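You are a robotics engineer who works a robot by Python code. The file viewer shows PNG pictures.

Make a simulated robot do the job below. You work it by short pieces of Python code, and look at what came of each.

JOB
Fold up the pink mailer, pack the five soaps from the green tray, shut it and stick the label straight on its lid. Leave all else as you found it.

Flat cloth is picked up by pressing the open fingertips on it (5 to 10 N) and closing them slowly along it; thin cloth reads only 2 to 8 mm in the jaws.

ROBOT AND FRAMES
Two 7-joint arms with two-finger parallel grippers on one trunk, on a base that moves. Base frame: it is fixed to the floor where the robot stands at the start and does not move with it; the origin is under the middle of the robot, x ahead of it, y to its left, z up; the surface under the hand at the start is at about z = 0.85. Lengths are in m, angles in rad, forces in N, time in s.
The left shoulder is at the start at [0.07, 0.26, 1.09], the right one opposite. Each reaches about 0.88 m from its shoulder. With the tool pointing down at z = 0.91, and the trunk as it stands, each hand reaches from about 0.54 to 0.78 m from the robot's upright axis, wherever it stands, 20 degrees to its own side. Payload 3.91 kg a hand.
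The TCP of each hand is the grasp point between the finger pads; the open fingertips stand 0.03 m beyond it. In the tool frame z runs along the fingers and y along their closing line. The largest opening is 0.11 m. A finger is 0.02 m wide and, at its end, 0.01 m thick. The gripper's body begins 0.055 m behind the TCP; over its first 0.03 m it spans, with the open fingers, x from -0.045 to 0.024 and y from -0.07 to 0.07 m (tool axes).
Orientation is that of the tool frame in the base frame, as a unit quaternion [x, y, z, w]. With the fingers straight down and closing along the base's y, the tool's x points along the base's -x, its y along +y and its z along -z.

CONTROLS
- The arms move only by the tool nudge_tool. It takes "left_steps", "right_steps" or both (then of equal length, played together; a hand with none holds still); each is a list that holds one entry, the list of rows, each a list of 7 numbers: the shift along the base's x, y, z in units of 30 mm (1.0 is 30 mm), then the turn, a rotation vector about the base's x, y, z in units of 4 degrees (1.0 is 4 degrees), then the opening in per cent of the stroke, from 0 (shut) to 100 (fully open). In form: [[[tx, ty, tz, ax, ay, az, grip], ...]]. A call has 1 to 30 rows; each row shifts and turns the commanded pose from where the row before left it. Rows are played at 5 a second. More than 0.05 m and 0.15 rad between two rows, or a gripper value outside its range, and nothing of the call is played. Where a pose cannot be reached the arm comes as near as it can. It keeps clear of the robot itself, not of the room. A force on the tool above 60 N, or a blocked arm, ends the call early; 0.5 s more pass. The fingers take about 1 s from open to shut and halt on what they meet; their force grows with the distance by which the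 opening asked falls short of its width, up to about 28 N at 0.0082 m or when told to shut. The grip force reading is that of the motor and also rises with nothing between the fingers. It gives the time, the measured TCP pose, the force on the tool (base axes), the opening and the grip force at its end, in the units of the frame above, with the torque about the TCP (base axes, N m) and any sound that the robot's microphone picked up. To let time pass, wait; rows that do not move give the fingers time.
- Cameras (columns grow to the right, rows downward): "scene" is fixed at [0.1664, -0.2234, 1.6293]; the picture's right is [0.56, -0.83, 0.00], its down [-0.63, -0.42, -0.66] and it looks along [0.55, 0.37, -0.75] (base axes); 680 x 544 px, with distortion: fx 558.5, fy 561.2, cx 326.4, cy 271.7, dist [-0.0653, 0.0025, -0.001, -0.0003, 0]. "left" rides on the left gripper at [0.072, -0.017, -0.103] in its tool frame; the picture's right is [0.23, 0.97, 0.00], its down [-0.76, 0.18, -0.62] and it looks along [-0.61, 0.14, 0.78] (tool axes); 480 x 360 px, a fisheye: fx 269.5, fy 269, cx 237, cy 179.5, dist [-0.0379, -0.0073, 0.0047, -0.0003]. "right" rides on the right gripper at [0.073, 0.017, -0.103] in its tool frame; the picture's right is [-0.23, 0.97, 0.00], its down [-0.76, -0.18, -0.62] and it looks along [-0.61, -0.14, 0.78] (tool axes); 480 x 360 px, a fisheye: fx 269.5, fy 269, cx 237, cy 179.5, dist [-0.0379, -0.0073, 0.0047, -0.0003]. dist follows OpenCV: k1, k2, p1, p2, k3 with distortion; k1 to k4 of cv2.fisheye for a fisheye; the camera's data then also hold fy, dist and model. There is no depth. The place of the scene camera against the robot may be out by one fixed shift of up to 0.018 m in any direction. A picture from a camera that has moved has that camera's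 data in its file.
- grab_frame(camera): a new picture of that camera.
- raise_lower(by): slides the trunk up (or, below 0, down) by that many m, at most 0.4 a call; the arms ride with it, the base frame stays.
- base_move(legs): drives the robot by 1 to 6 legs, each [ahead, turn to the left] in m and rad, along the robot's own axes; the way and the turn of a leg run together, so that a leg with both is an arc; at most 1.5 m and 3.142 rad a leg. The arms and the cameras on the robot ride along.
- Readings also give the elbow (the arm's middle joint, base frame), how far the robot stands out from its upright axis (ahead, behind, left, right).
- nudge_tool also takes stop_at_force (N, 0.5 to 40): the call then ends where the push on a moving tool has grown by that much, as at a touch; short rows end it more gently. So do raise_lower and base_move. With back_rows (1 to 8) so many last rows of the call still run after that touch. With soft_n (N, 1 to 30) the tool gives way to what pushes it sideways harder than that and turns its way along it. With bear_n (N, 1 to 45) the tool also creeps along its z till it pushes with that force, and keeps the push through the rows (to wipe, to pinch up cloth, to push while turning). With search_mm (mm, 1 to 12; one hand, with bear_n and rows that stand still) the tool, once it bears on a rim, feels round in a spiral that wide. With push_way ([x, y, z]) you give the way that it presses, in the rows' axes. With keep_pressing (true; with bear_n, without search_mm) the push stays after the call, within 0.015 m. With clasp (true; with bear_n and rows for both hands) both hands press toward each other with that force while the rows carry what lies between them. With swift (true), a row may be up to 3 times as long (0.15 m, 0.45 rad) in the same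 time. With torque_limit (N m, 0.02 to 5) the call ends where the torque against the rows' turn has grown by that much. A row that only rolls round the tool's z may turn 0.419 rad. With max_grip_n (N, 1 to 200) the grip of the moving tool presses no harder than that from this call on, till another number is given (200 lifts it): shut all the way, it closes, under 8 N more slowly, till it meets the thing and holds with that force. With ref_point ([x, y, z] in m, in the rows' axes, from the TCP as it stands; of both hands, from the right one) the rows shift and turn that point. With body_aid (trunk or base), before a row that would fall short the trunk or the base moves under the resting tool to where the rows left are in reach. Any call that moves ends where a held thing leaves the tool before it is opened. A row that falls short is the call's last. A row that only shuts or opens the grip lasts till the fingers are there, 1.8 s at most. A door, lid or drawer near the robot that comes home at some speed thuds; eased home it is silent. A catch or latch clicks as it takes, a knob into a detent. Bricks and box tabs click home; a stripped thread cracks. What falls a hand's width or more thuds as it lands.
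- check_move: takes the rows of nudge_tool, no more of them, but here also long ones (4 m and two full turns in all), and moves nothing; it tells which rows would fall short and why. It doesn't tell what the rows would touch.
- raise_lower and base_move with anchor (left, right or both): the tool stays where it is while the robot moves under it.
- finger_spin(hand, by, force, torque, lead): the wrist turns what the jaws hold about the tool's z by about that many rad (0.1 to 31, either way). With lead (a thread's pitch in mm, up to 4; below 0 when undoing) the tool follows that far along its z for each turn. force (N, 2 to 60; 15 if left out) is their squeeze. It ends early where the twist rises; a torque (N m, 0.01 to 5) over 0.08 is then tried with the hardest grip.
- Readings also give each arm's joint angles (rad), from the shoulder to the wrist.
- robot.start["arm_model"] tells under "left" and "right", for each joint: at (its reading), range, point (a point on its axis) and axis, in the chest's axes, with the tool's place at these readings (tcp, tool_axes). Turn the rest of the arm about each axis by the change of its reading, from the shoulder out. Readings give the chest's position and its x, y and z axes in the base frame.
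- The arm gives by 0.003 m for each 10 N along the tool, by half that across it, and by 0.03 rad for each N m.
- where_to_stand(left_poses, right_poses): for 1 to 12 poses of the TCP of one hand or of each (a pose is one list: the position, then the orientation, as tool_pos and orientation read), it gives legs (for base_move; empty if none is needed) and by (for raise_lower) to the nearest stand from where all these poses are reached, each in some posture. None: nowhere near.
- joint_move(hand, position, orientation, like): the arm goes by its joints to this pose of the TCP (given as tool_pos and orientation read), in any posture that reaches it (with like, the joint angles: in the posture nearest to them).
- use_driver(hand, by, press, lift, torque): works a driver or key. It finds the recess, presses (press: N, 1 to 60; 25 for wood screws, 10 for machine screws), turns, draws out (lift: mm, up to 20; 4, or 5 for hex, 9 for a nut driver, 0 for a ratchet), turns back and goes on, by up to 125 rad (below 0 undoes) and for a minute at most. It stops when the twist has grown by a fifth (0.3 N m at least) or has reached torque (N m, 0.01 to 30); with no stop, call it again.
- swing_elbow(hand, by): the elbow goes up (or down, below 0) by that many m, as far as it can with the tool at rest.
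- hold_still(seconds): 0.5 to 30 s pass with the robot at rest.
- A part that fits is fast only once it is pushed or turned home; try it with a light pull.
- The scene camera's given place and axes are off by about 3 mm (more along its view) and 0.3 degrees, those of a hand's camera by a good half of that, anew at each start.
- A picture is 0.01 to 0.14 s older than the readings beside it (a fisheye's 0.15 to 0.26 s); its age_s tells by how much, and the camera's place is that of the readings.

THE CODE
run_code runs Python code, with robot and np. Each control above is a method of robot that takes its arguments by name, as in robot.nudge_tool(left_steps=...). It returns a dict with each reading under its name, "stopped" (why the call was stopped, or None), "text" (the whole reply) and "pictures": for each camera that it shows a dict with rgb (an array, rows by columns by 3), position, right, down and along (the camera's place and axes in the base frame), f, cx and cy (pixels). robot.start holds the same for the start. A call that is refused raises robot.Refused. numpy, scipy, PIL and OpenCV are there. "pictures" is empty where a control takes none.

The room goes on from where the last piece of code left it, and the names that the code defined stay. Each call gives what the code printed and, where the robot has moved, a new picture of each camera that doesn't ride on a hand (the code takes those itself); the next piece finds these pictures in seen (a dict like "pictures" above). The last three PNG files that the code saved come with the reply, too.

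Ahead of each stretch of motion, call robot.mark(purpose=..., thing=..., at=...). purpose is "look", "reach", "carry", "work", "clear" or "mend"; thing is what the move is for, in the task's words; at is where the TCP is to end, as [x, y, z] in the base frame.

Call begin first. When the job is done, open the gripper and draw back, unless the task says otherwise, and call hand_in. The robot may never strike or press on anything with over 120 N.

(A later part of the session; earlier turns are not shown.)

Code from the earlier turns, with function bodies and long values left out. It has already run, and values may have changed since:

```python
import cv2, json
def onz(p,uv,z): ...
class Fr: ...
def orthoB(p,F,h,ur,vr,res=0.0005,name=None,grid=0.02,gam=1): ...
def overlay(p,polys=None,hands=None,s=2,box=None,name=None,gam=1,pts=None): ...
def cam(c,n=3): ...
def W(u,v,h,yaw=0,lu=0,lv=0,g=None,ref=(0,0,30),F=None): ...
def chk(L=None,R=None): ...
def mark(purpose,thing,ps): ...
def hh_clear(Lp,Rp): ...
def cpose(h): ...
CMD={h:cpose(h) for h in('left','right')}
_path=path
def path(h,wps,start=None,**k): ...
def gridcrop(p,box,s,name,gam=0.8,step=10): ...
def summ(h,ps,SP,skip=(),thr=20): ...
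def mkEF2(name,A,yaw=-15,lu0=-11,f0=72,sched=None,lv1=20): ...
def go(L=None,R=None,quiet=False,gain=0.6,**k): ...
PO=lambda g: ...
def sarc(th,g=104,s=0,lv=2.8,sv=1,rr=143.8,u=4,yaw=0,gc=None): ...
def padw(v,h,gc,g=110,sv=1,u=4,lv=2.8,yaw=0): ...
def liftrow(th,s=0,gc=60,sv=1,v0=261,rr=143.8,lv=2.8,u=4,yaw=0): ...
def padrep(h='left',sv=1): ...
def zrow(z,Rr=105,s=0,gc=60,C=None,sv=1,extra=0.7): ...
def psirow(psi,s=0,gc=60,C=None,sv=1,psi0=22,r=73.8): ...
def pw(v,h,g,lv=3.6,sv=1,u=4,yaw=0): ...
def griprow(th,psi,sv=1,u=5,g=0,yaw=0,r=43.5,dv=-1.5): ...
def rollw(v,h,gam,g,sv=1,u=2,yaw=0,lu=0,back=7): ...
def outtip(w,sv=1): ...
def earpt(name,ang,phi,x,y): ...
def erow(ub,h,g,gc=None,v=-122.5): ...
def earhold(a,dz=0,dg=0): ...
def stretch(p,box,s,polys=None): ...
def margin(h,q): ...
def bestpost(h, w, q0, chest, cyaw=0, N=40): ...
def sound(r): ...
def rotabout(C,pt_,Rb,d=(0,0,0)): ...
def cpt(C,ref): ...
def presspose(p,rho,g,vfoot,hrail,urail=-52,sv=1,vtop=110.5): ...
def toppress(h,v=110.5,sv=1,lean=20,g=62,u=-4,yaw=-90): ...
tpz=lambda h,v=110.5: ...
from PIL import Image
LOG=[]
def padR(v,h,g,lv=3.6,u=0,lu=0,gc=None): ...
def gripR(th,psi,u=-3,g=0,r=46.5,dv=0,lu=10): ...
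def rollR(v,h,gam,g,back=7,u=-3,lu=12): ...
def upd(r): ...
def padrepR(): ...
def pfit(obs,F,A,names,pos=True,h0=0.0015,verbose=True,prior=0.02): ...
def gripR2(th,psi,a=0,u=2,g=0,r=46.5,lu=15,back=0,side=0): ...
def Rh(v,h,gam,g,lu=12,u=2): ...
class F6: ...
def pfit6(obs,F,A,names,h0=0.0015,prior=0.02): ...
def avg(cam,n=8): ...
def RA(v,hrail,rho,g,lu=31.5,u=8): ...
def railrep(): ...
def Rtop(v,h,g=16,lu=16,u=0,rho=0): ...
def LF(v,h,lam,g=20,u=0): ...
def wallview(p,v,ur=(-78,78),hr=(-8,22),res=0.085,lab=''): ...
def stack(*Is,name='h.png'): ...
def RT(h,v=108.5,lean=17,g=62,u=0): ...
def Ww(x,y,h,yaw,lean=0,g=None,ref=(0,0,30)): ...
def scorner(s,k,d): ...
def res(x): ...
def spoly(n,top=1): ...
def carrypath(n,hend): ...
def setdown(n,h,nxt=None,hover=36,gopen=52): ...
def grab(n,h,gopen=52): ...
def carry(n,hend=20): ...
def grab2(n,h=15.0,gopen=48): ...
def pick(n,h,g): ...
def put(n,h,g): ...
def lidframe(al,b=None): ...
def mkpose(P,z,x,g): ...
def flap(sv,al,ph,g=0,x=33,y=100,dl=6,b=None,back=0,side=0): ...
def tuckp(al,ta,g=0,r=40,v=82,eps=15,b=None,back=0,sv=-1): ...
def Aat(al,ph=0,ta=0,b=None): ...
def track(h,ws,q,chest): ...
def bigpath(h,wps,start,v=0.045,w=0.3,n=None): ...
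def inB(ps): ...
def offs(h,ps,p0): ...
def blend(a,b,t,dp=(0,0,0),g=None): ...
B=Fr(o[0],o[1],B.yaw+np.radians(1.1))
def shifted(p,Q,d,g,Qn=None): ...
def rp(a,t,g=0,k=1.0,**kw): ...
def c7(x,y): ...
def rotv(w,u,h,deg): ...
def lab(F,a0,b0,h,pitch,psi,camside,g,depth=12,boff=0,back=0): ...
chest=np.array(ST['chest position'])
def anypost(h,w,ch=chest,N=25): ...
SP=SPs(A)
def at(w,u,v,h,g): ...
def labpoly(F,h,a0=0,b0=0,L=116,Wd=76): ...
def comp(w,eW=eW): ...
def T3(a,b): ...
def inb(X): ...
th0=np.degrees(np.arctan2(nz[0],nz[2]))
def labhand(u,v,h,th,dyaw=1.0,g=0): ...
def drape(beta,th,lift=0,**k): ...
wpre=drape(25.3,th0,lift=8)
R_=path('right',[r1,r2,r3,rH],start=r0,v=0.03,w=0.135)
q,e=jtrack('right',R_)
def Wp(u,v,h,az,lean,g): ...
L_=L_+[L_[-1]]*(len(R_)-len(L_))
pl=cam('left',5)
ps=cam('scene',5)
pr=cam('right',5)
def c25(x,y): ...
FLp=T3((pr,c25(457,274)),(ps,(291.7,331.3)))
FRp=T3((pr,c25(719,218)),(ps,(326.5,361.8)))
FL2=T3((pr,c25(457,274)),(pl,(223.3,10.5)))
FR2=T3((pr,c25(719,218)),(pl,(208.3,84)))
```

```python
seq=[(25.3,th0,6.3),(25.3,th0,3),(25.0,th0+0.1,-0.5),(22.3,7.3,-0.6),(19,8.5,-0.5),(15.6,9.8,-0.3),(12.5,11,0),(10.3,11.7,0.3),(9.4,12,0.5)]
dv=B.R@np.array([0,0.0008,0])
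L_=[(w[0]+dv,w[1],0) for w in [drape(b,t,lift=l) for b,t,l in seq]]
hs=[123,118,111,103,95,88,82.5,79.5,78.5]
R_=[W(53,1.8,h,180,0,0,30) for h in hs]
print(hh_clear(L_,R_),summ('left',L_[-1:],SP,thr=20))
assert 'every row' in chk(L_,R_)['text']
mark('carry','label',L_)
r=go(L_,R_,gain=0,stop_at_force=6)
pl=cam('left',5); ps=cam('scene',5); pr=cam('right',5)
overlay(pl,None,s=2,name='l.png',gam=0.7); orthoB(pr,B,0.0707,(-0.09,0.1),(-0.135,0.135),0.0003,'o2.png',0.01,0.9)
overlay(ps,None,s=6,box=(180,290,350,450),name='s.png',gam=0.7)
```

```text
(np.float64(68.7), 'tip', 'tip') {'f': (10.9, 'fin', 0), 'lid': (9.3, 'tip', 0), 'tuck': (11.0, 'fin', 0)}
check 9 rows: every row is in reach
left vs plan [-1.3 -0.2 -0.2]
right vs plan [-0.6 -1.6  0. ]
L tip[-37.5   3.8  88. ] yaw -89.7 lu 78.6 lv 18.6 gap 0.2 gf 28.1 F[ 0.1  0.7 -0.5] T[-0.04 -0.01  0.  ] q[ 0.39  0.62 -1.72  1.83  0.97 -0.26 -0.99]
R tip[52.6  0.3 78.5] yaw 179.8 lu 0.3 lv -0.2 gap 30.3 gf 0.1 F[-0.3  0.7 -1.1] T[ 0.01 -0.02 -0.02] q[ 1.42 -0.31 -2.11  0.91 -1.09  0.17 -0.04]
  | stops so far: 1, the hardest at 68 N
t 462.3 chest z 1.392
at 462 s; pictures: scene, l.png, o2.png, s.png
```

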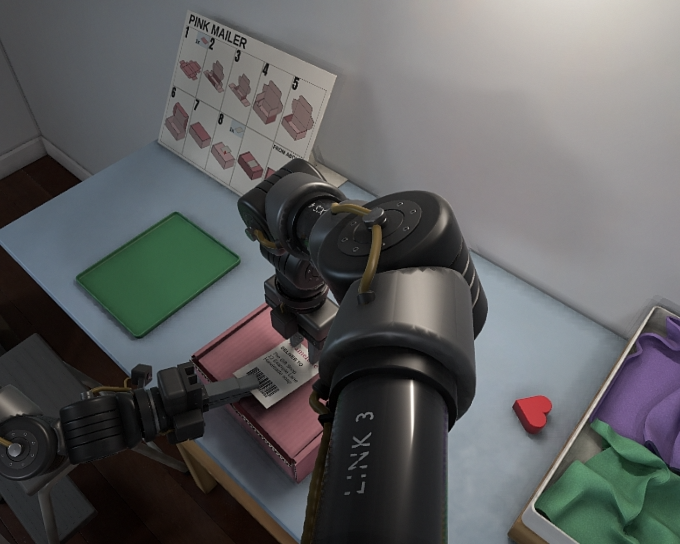

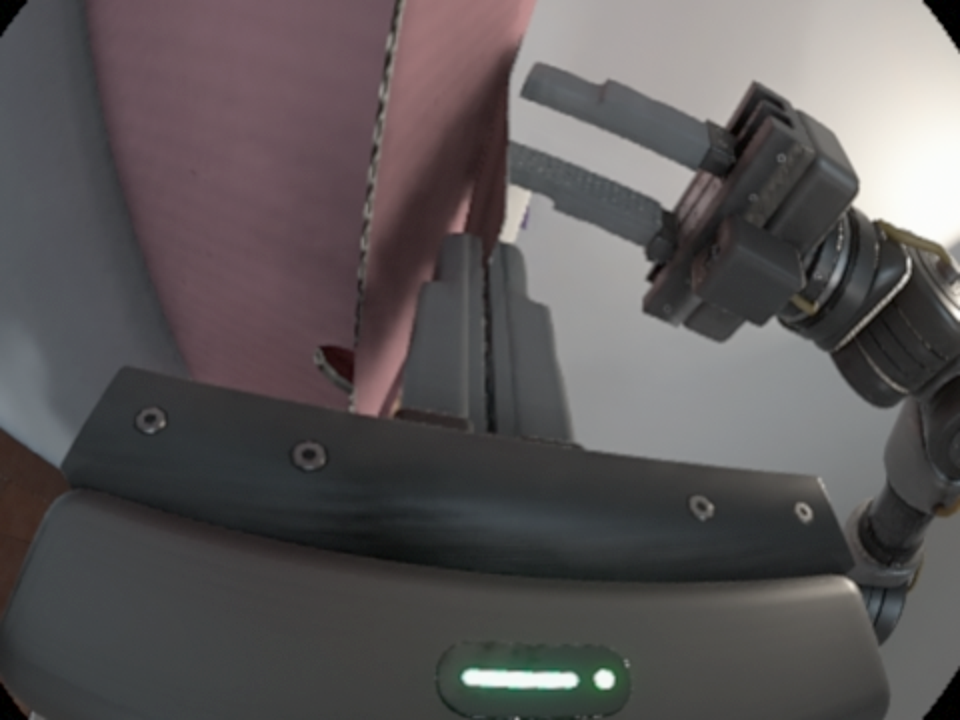

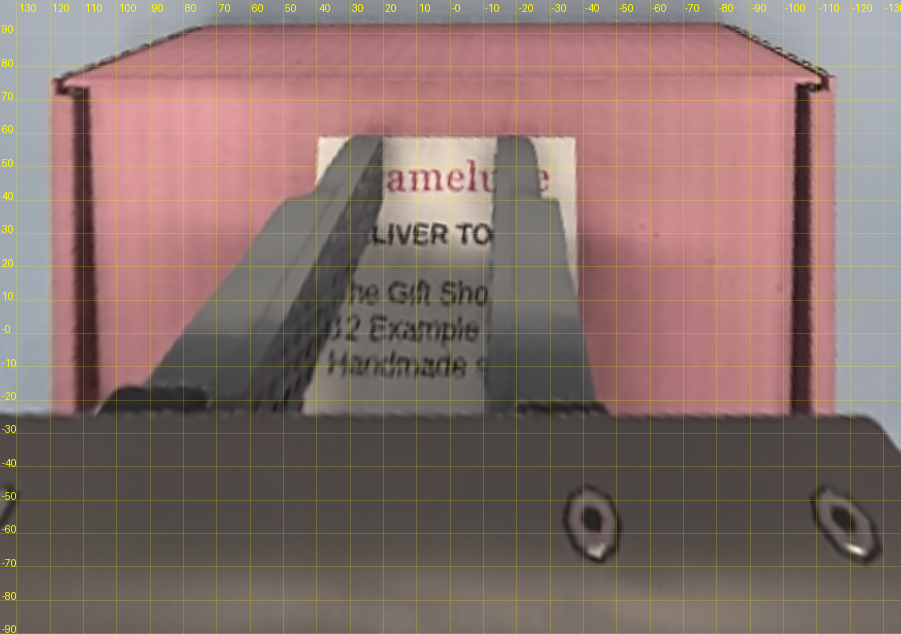

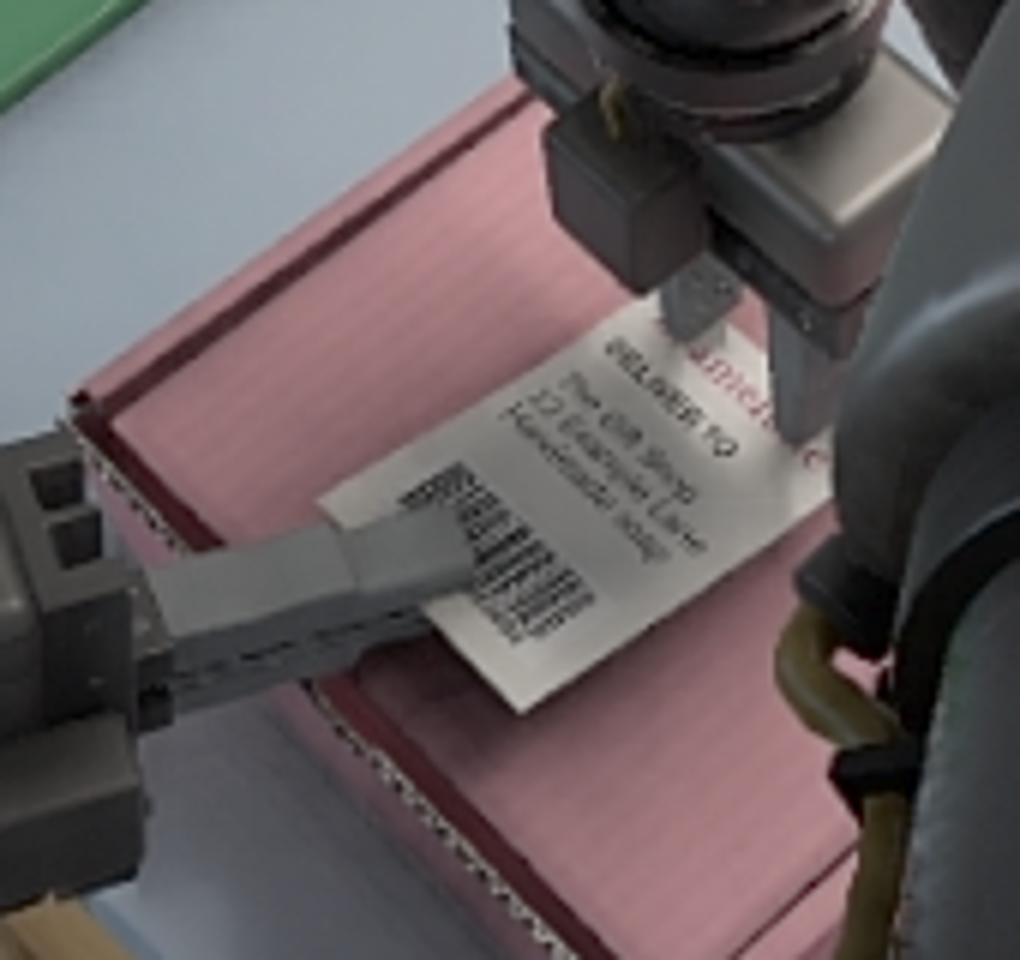

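```python
p0,Q0=CMD['right']
R_=[(p0+np.array([0,0,-d/1000]),Q0,30) for d in(2.5,5,5,5,5,5)]
mark('work','label',[W(53,0.5,71,180,0,0,30)])
r=go(None,R_,gain=0,bear_n=7,keep_pressing=True)
print(r['text'][-500:])
pl=cam('left',3); ps=cam('scene',3)
overlay(pl,None,s=2,name='l.png',gam=0.7)
overlay(ps,None,s=6,box=(180,290,350,450),name='s.png',gam=0.7)
```

```text
right vs plan [ 1.1 -1.8 -4.1]
L tip[-37.5   3.7  87.9] yaw -89.8 lu 78.4 lv 18.4 gap 0.2 gf 27.5 F[1.4 0.5 0.2] T[0.09 0.   0.07] q[ 0.39  0.61 -1.72  1.83  0.97 -0.26 -1.  ]
R tip[54.2 -0.  71.2] yaw 179.6 lu 0.3 lv -0.2 gap 30.3 gf 0.0 F[-0.4 -0.9  5.9] T[-0.05 -0.05  0.01] q[ 1.41 -0.32 -2.12  0.88 -1.08  0.18 -0.05]
  | left_mean force: [1.58, 0.43, -0.34]
  | right_mean force: [-0.43, -0.71, 9.18]
  | right_still pressing with: 7
  | stops so far: 1, the hardest at 68 N
t 463.6 chest z 1.3919
: 0.0303
right_gripper_force: 0.0
right_joint angles: [1.407, -0.323, -2.122, 0.881, -1.079, 0.176, -0.051]
right_elbow: [0.4154, -0.1173, 1.3176]
right joints allow a turn about the tool's z of: [3.84, -1.571]
trunk travel left (down, up): [-0.903, 0.037]
robot x, y, heading: [-0.0015, -0.0004, 0.001]
stands out: [0.626, 0.284, 0.523, 0.332]
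chest position: [0.0003, 0.0005, 1.3919]
chest axes: [[1.0, 0.0, 0.0003], [0.0, 1.0, -0.0001], [-0.0003, 0.0001, 1.0]]
stops so far: 1, the hardest at 68 N
at 464 s; pictures: scene, l.png, s.png
```

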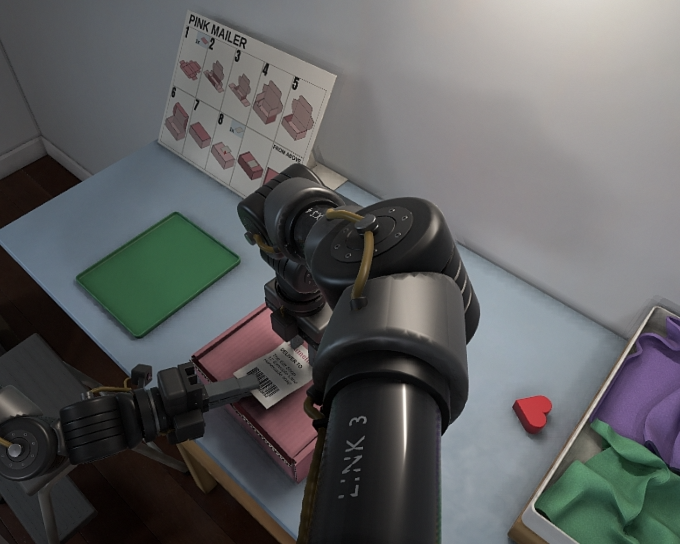

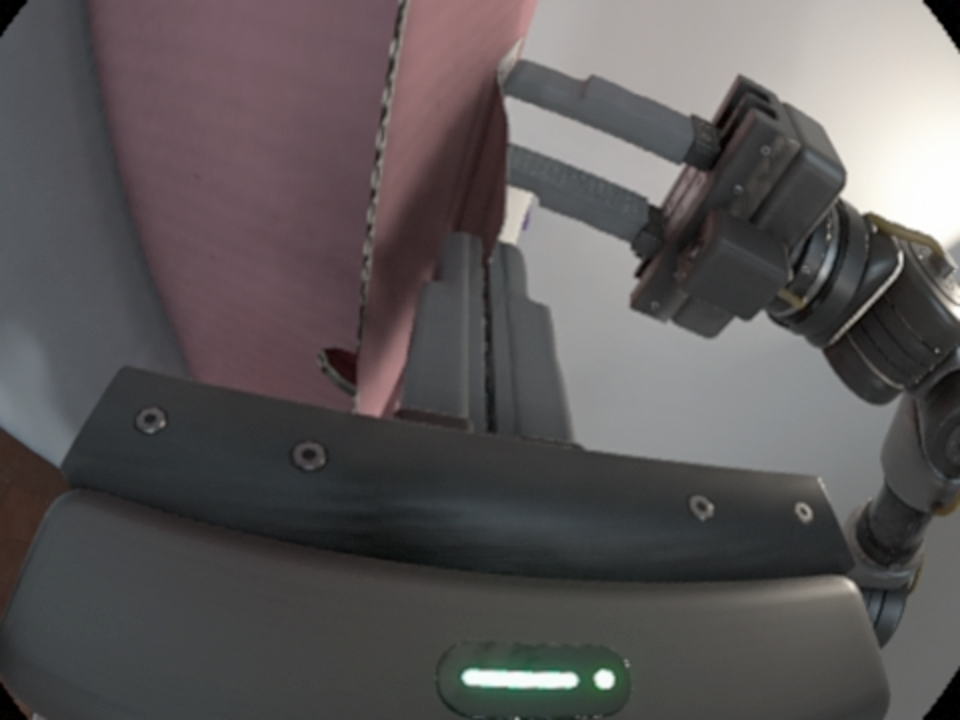

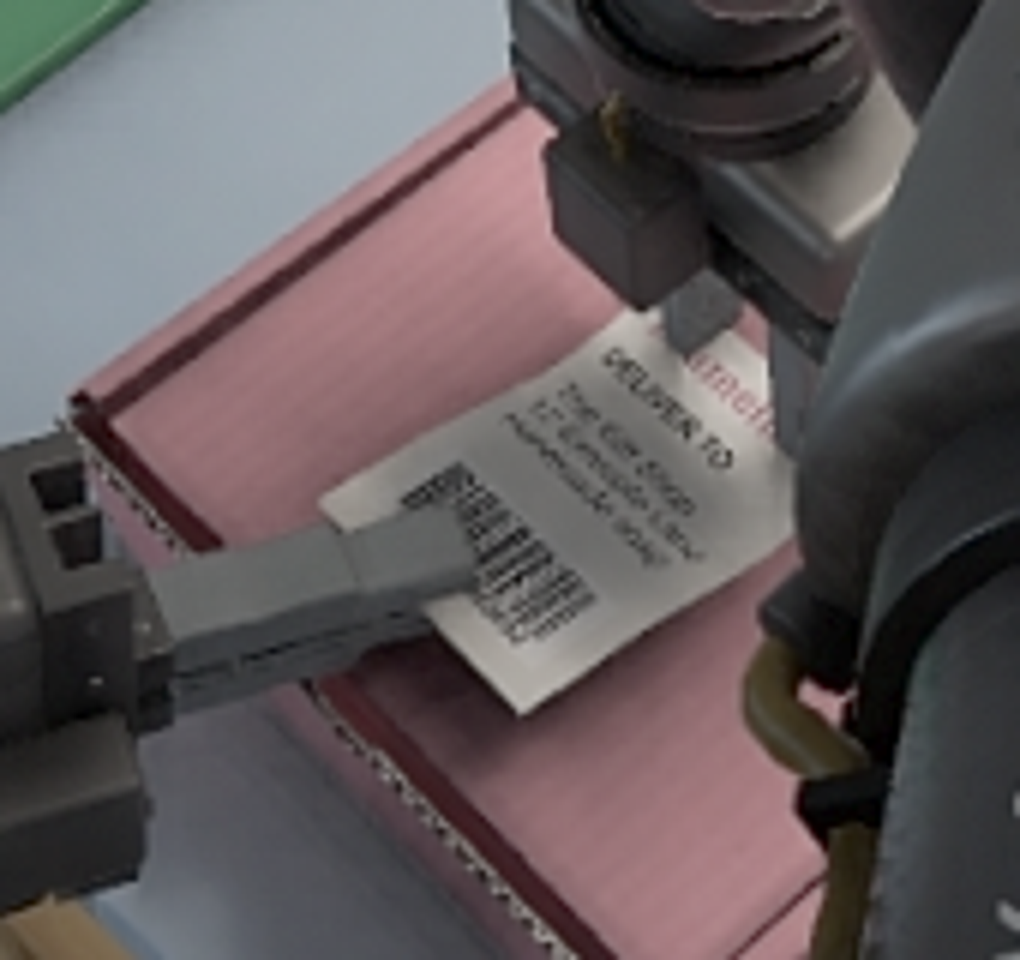

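```python
p0,Q0=CMD['left']
wl=[shifted(p0,Q0,(-34,3,1.5),9),shifted(p0,Q0,(-52,22,16),14),shifted(p0,Q0,(-58,90,70),45),shifted(p0,Q0,(-52,175,112),80)]
L_=[(p0,Q0,9)]+[shifted(p0,Q0,d,9) for d in[(-3,0,0.3),(-10,0.5,0.8),(-20,1.5,1.2),(-32,3,1.5)]]
L_=L_+_path('left',wl[1:],start=L_[-1],v=0.03,ease=False,n=7)[:-1]+[shifted(p0,Q0,(-52.5,169,109.5),78),wl[-1]]
inB(L_); print(summ('left',L_,SP,thr=20),hh_clear(L_,[(*cpose('right'),30)]*len(L_)))
assert 'every row' in chk(L_,None)['text']
mark('clear','label',L_)
r=go(L_,None,gain=0)
pl=cam('left',3); ps=cam('scene',3); pr=cam('right',3)
overlay(pl,None,s=2,name='l.png',gam=0.7); orthoB(pr,B,0.0707,(-0.09,0.1),(-0.135,0.135),0.0003,'o2.png',0.01,0.9)
overlay(ps,None,s=6,box=(180,290,350,450),name='s.png',gam=0.7)
```

```text
[-36.3   3.9  88. ] [ 0.93 -0.32 -0.2 ] [ 0.31  0.95 -0.07] 9
[-39.3   3.9  88.3] [ 0.93 -0.32 -0.2 ] [ 0.31  0.95 -0.07] 9
[-46.3   4.4  88.8] [ 0.93 -0.32 -0.2 ] [ 0.31  0.95 -0.07] 9
[-56.3   5.4  89.2] [ 0.93 -0.32 -0.2 ] [ 0.31  0.95 -0.07] 9
[-68.3   6.9  89.5] [ 0.93 -0.32 -0.2 ] [ 0.31  0.95 -0.07] 9
[-88.1  25.4 103.6] [ 0.93 -0.32 -0.2 ] [ 0.31  0.95 -0.07] 13.9
[-91.8  48.2 121.8] [ 0.93 -0.32 -0.2 ] [ 0.31  0.95 -0.07] 24.6
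[-93.4  72.1 142.1] [ 0.93 -0.32 -0.2 ] [ 0.31  0.95 -0.07] 35.4
[-94.4  96.9 159.8] [ 0.93 -0.32 -0.2 ] [ 0.31  0.95 -0.07] 46.3
[-94.  123.  174.8] [ 0.93 -0.32 -0.2 ] [ 0.31  0.95 -0.07] 57.6
[-91.8 150.4 188.3] [ 0.93 -0.32 -0.2 ] [ 0.31  0.95 -0.07] 68.8
[-88.8 172.9 197.5] [ 0.93 -0.32 -0.2 ] [ 0.31  0.95 -0.07] 78
[-88.3 178.9 200. ] [ 0.93 -0.32 -0.2 ] [ 0.31  0.95 -0.07] 80
{'f': (5.1, 'fin', 2), 'lid': (4.9, 'tip', 1), 'tuck': (6.2, 'fin', 1)} (np.float64(74.6), 'tip', 'fin')
check 13 rows: every row is in reach
left vs plan [-0.3  0.3 -1. ]
L tip[-88.5 179.3 199. ] yaw -89.7 lu 78.2 lv 18.5 gap 80.1 gf 0.1 F[0.1 0.2 0.2] T[0.01 0.03 0.02] q[ 0.51  1.21 -1.75  2.2   0.86 -0.13 -0.8 ]
R tip[54.1 -0.1 71.1] yaw 179.6 lu 0.3 lv -0.2 gap 30.3 gf 0.1 F[-1.6 -1.4  6.6] T[-0.1  -0.02 -0.02] q[ 1.4  -0.32 -2.12  0.88 -1.08  0.18 -0.05]
  | right_still pressing with: 7
  | stops so far: 1, the hardest at 68 N
t 467.9 chest z 1.3938
at 468 s; pictures: scene, l.png, o2.png, s.png
```

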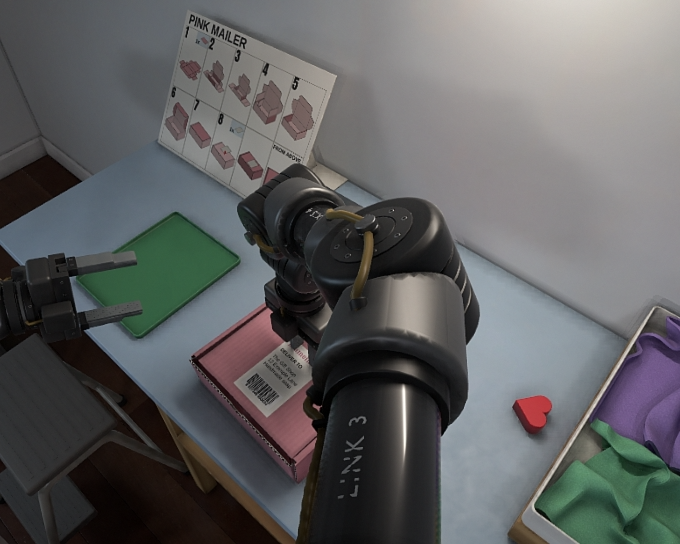

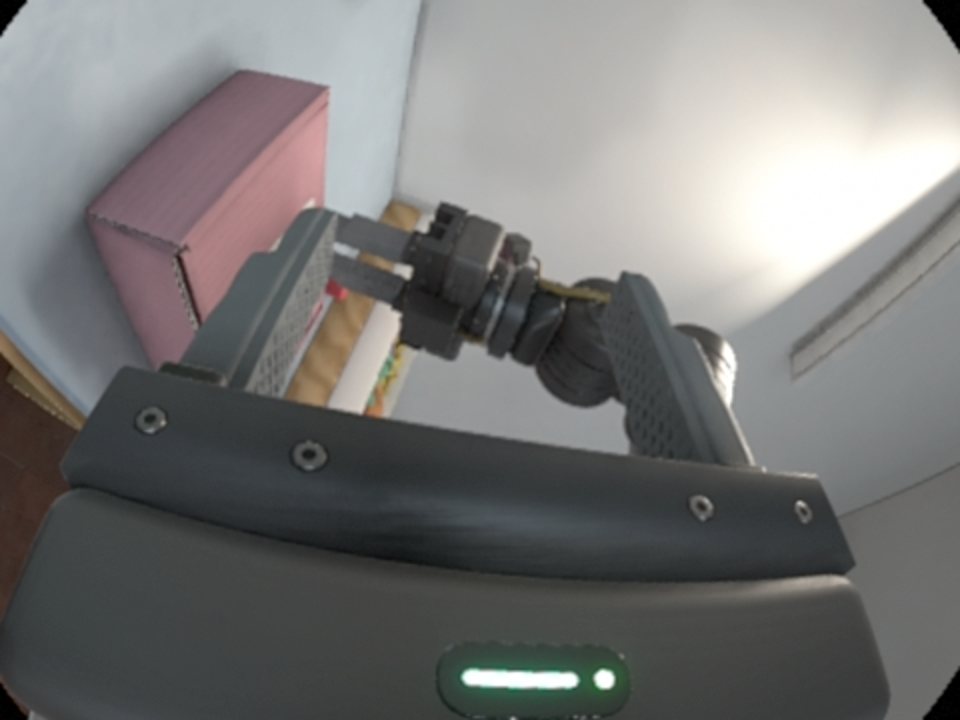

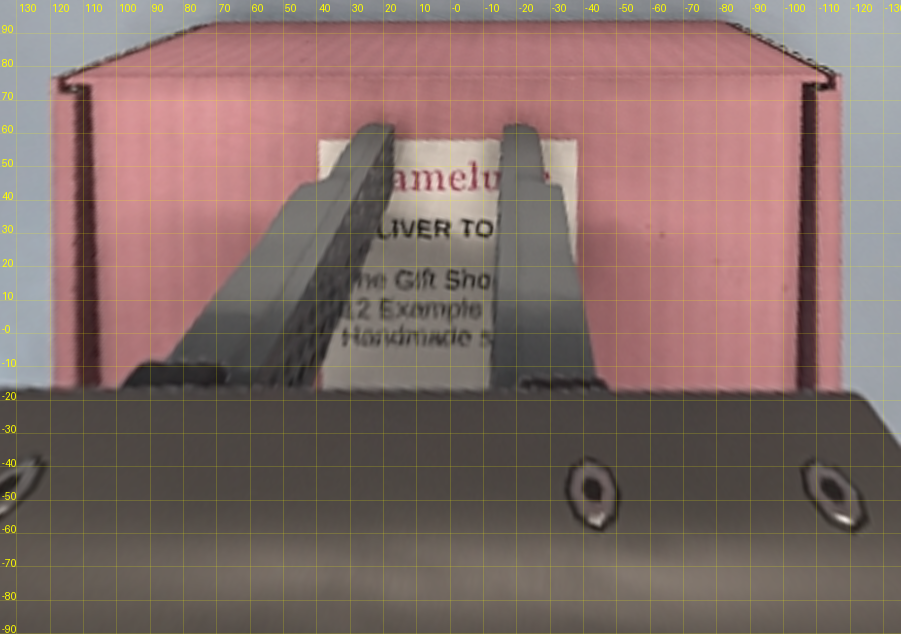

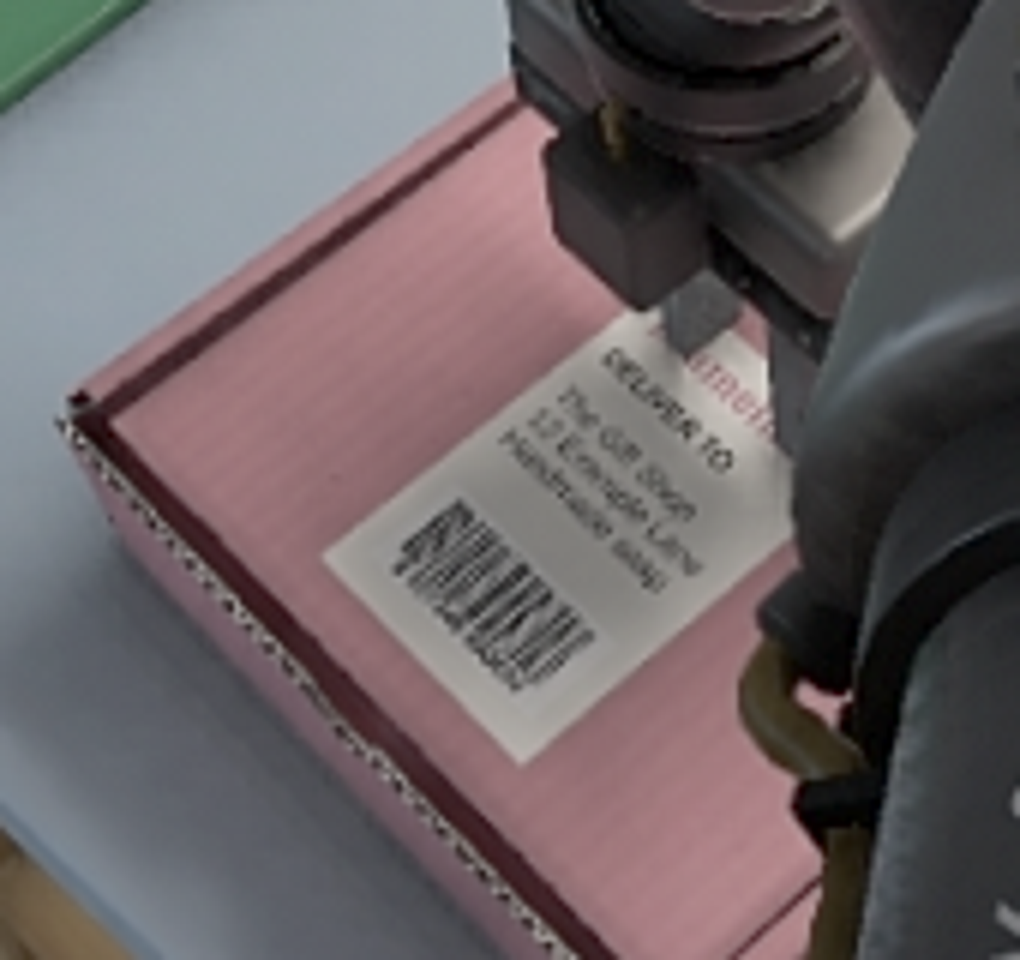

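```python
CMD['right']=cpose('right'); p0,Q0=CMD['right']
c0=np.array(B.l(p0+Q0[:,2]*0.03))*1000; print(c0)
def rt(u,h): return shifted(p0,Q0,(u-c0[0],0,h-c0[2]),30)
R_=[rt(53.5,75),rt(44,81),rt(26,83),rt(9,81),rt(1.5,76),rt(0.5,71.5),rt(0.5,68.5),rt(0.5,67.2),rt(0.5,67.2),rt(0.5,67.2),rt(0.5,67.2)]
assert 'every row' in chk(None,R_)['text']
mark('work','label',R_)
r=go(None,R_,gain=0)
ps=cam('scene',3); pr=cam('right',3)
orthoB(pr,B,0.0707,(-0.09,0.1),(-0.135,0.135),0.0003,'o2.png',0.01,0.9)
```

```text
[54.37441894  0.14971435 69.11868069]
check 11 rows: every row is in reach
right vs plan [-1.9 -0.5 -0.7]
L tip[-88.6 178.7 201.2] yaw -89.7 lu 78.4 lv 18.7 gap 80.1 gf 0.1 F[ 0.9 -0.8 -0.1] T[0.   0.   0.01] q[ 0.51  1.21 -1.75  2.19  0.86 -0.12 -0.8 ]
R tip[-1.6 -0.5 68.7] yaw 179.6 lu 0.3 lv -0.2 gap 30.7 gf 0.5 F[-1.8 -0.8  7.3] T[-0.05 -0.08  0.  ] q[ 1.4  -0.29 -2.05  1.12 -1.11  0.02  0.11]
  | left_mean force: [-0.25, 0.02, 0.03]
  | right_mean force: [-0.63, 0.02, 8.02]
  | stops so far: 1, the hardest at 68 N
t 470.1 chest z 1.3939
at 470 s; pictures: scene, o2.png
```

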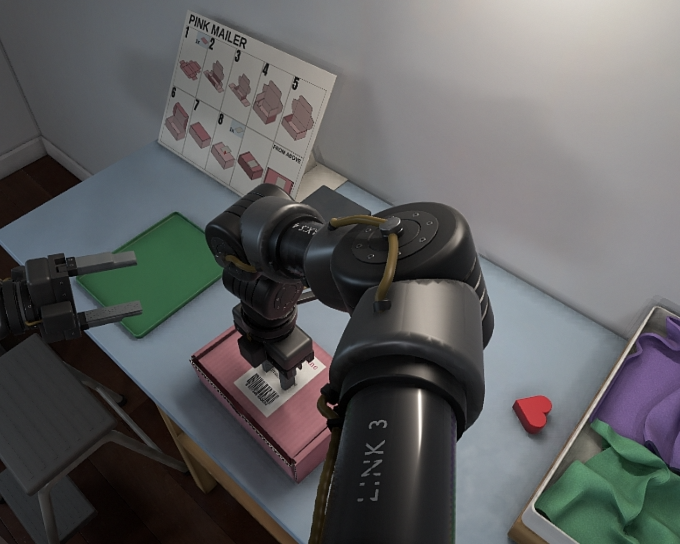

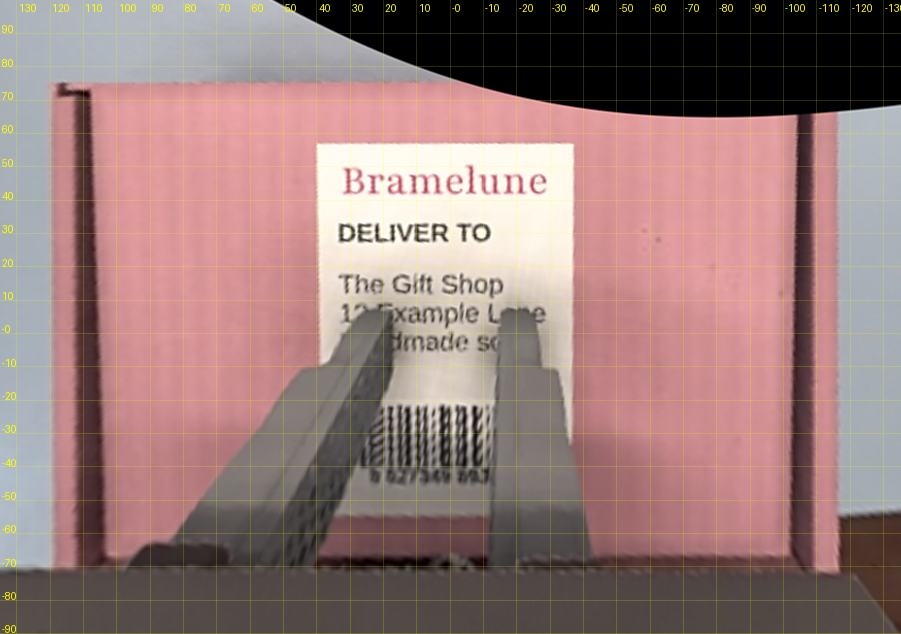

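```python
R_=[rt(0.5,72),rt(-6,78.5),rt(-19,80.5),rt(-32,78.5),rt(-38,74),rt(-39,70),rt(-39,67),rt(-39,65.6),rt(-39,65.6),rt(-39,65.6),rt(-39,65.6)]
assert 'every row' in chk(None,R_)['text']
mark('work','label',R_)
r=go(None,R_,gain=0)
ps=cam('scene',3); pr=cam('right',3)
overlay(pr,None,s=2,name='r.png')
```

```text
check 11 rows: every row is in reach
right vs plan [-1.8  0.5  0.7]
L tip[-88.6 178.7 201.2] yaw -89.7 lu 78.4 lv 18.7 gap 80.1 gf 0.0 F[ 0.2 -0.7 -1. ] T[ 0.01 -0.02  0.01] q[ 0.51  1.21 -1.75  2.19  0.86 -0.12 -0.8 ]
R tip[-41.    0.6  68.7] yaw 179.7 lu 0.3 lv -0.2 gap 30.4 gf 0.2 F[-1.5 -0.   8.1] T[-0.08 -0.06 -0.02] q[ 1.38 -0.29 -2.02  1.25 -1.14 -0.06  0.22]
  | left_mean force: [0.35, -0.24, -0.06]
  | right_mean force: [-0.34, 0.17, 8.4]
  | stops so far: 1, the hardest at 68 N
t 472.4 chest z 1.3939
at 472 s; pictures: scene, r.png
```

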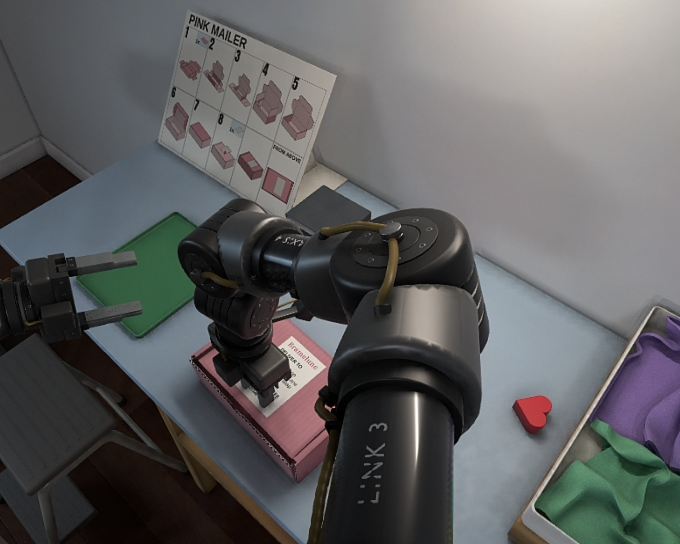

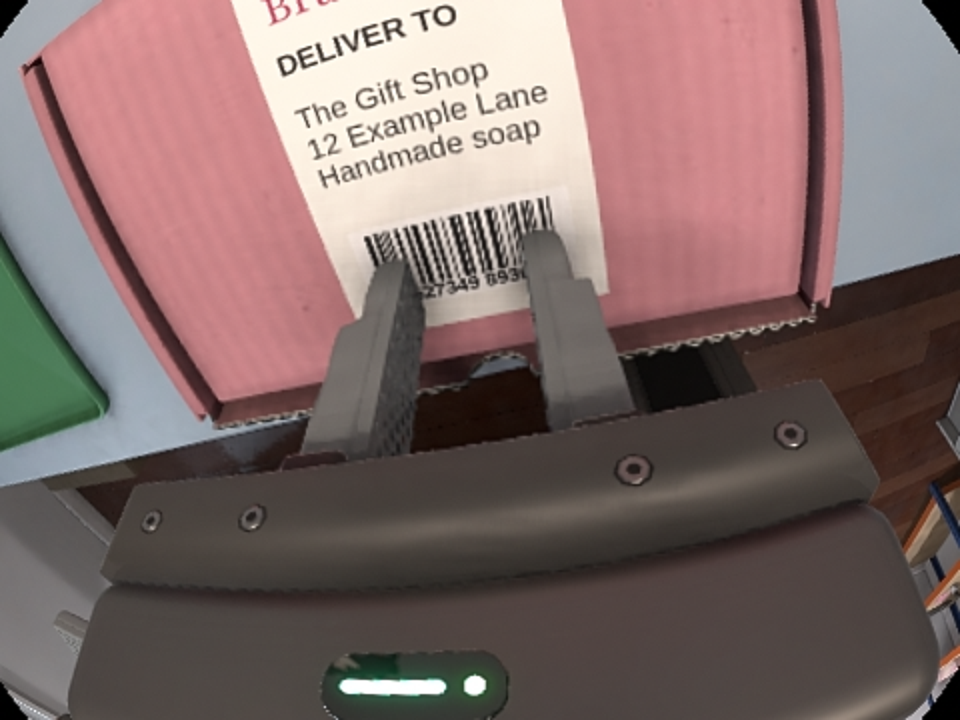

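```python
R_=path('right',[rt(-39,92),W(-36,-45,140,180,0,0,50),W(-25,-150,185,180,0,0,72),W(-15,-225,200,180,0,0,80)],v=0.032)
print(len(R_),summ('right',R_[2:],SP,thr=30))
assert 'every row' in chk(None,R_)['text']
mark('clear','label',R_)
r=go(None,R_,gain=0)
pl=cam('left',5); ps=cam('scene',5); pr=cam('right',5)
orthoB(ps,B,0.0700,(-0.1,0.1),(-0.135,0.135),0.00025,'o1.png',0.01,0.8)
overlay(pr,None,s=2,name='r.png',gam=0.8); overlay(pl,None,s=4,box=(30,20,200,200),name='l.png',gam=0.8)
```

```text
11 {}
check 11 rows: every row is in reach
right vs plan [-0.8  0.  -0.5]
L tip[-88.7 180.3 200.7] yaw -89.7 lu 78.4 lv 18.7 gap 80.1 gf 0.0 F[-0.3  0.6 -0.5] T[-0.    0.01  0.04] q[ 0.51  1.21 -1.75  2.19  0.86 -0.12 -0.8 ]
R tip[ -15.9 -225.   199.5] yaw -179.6 lu -0.1 lv 0.1 gap 79.6 gf 0.1 F[-0.7 -0.3 -1.2] T[0.01 0.01 0.01] q[ 1.7   0.34 -1.96  2.12 -1.21 -0.07  0.39]
  | stops so far: 1, the hardest at 68 N
t 475.0 chest z 1.3953
at 475 s; pictures: scene, o1.png, r.png, l.png
```

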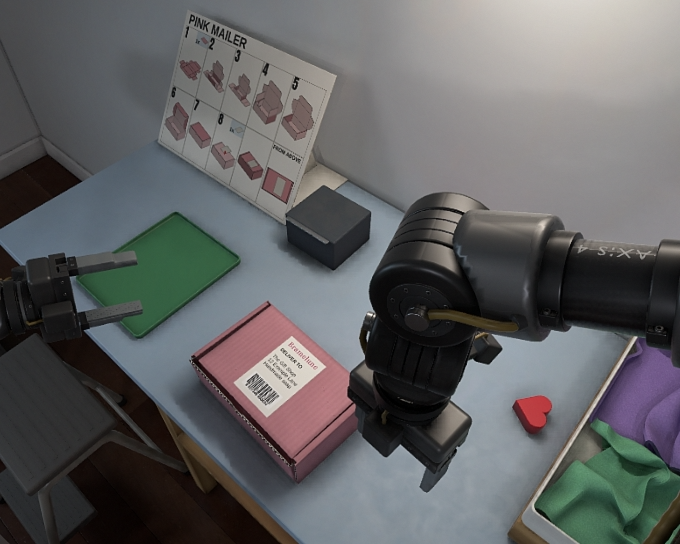

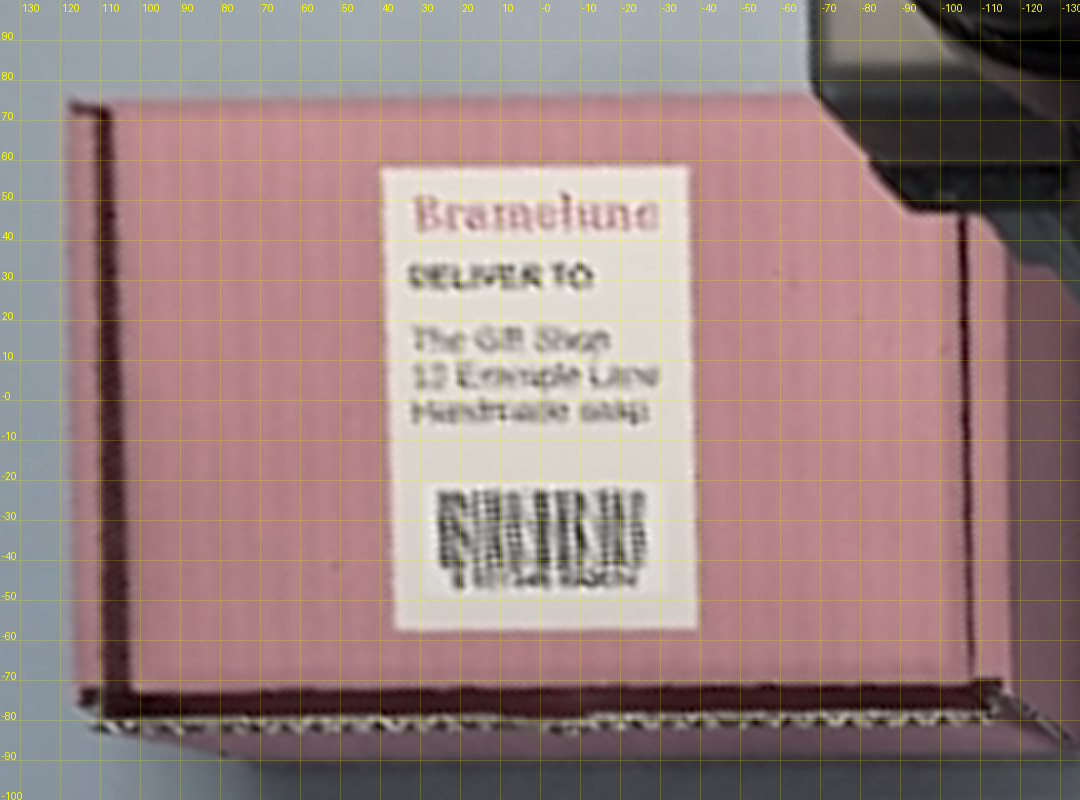

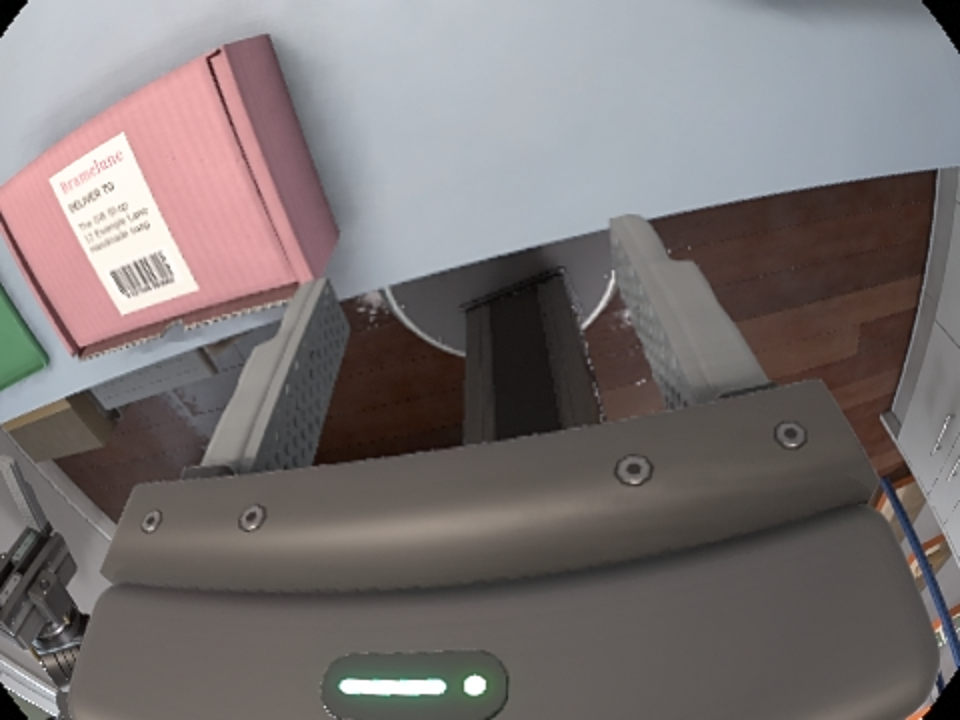

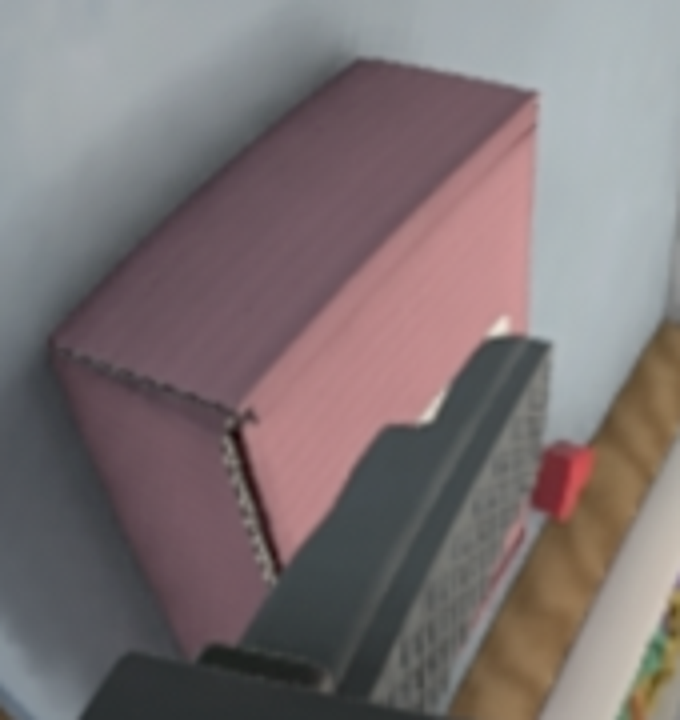

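```python
a=ps['rgb'].astype(float); r=robot.hold_still(seconds=3); ps2=cam('scene',5); b=ps2['rgb'].astype(float)
print('change over the mailer in 3 s: mean',np.abs(a-b)[300:485,185:350].mean().round(2),'max',np.abs(a-b)[300:485,185:350].mean(-1).max().round(1),'heard' in r['text'])
im=np.array(orthoB(ps2,B,0.0700,(-0.1,0.1),(-0.135,0.135),0.00025,None,0,1)).astype(float)
m=((im[...,1]>0.9*im[...,0])&(im.mean(-1)>150)); m[:130]=0; m[670:]=0; m[:,:340]=0; m[:,740:]=0
cs,_=cv2.findContours(m.astype(np.uint8),cv2.RETR_EXTERNAL,cv2.CHAIN_APPROX_NONE); (cx,cy),(w,h),ang=cv2.minAreaRect(max(cs,key=cv2.contourArea))
print('label centre u,v',round(100-cy*0.25,1),round(135-cx*0.25,1),'size',round(w*.25,1),round(h*.25,1),'angle',round(ang,2))
s0_=robot.start['pictures']['scene']['rgb']
I=Image.new('RGB',(1360,544)); I.paste(Image.fromarray(s0_),(0,0)); I.paste(Image.fromarray(ps2['rgb'].astype(np.uint8)),(680,0)); I.save('cmp.png')
Image.blend(Image.fromarray(s0_),Image.fromarray(ps2['rgb'].astype(np.uint8)),0.5).resize((1360,1088),Image.BICUBIC).save('bl.png')
print([l for t in LOG for l in str(t).split('\n') if 'heard' in l])
```

```text
change over the mailer in 3 s: mean 0.51 max 111.0 False
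label centre u,v 0.5 -0.2 size 115.3 75.0 angle 88.53
['heard: click, click']
at 478 s; pictures: scene, cmp.png, bl.png
```

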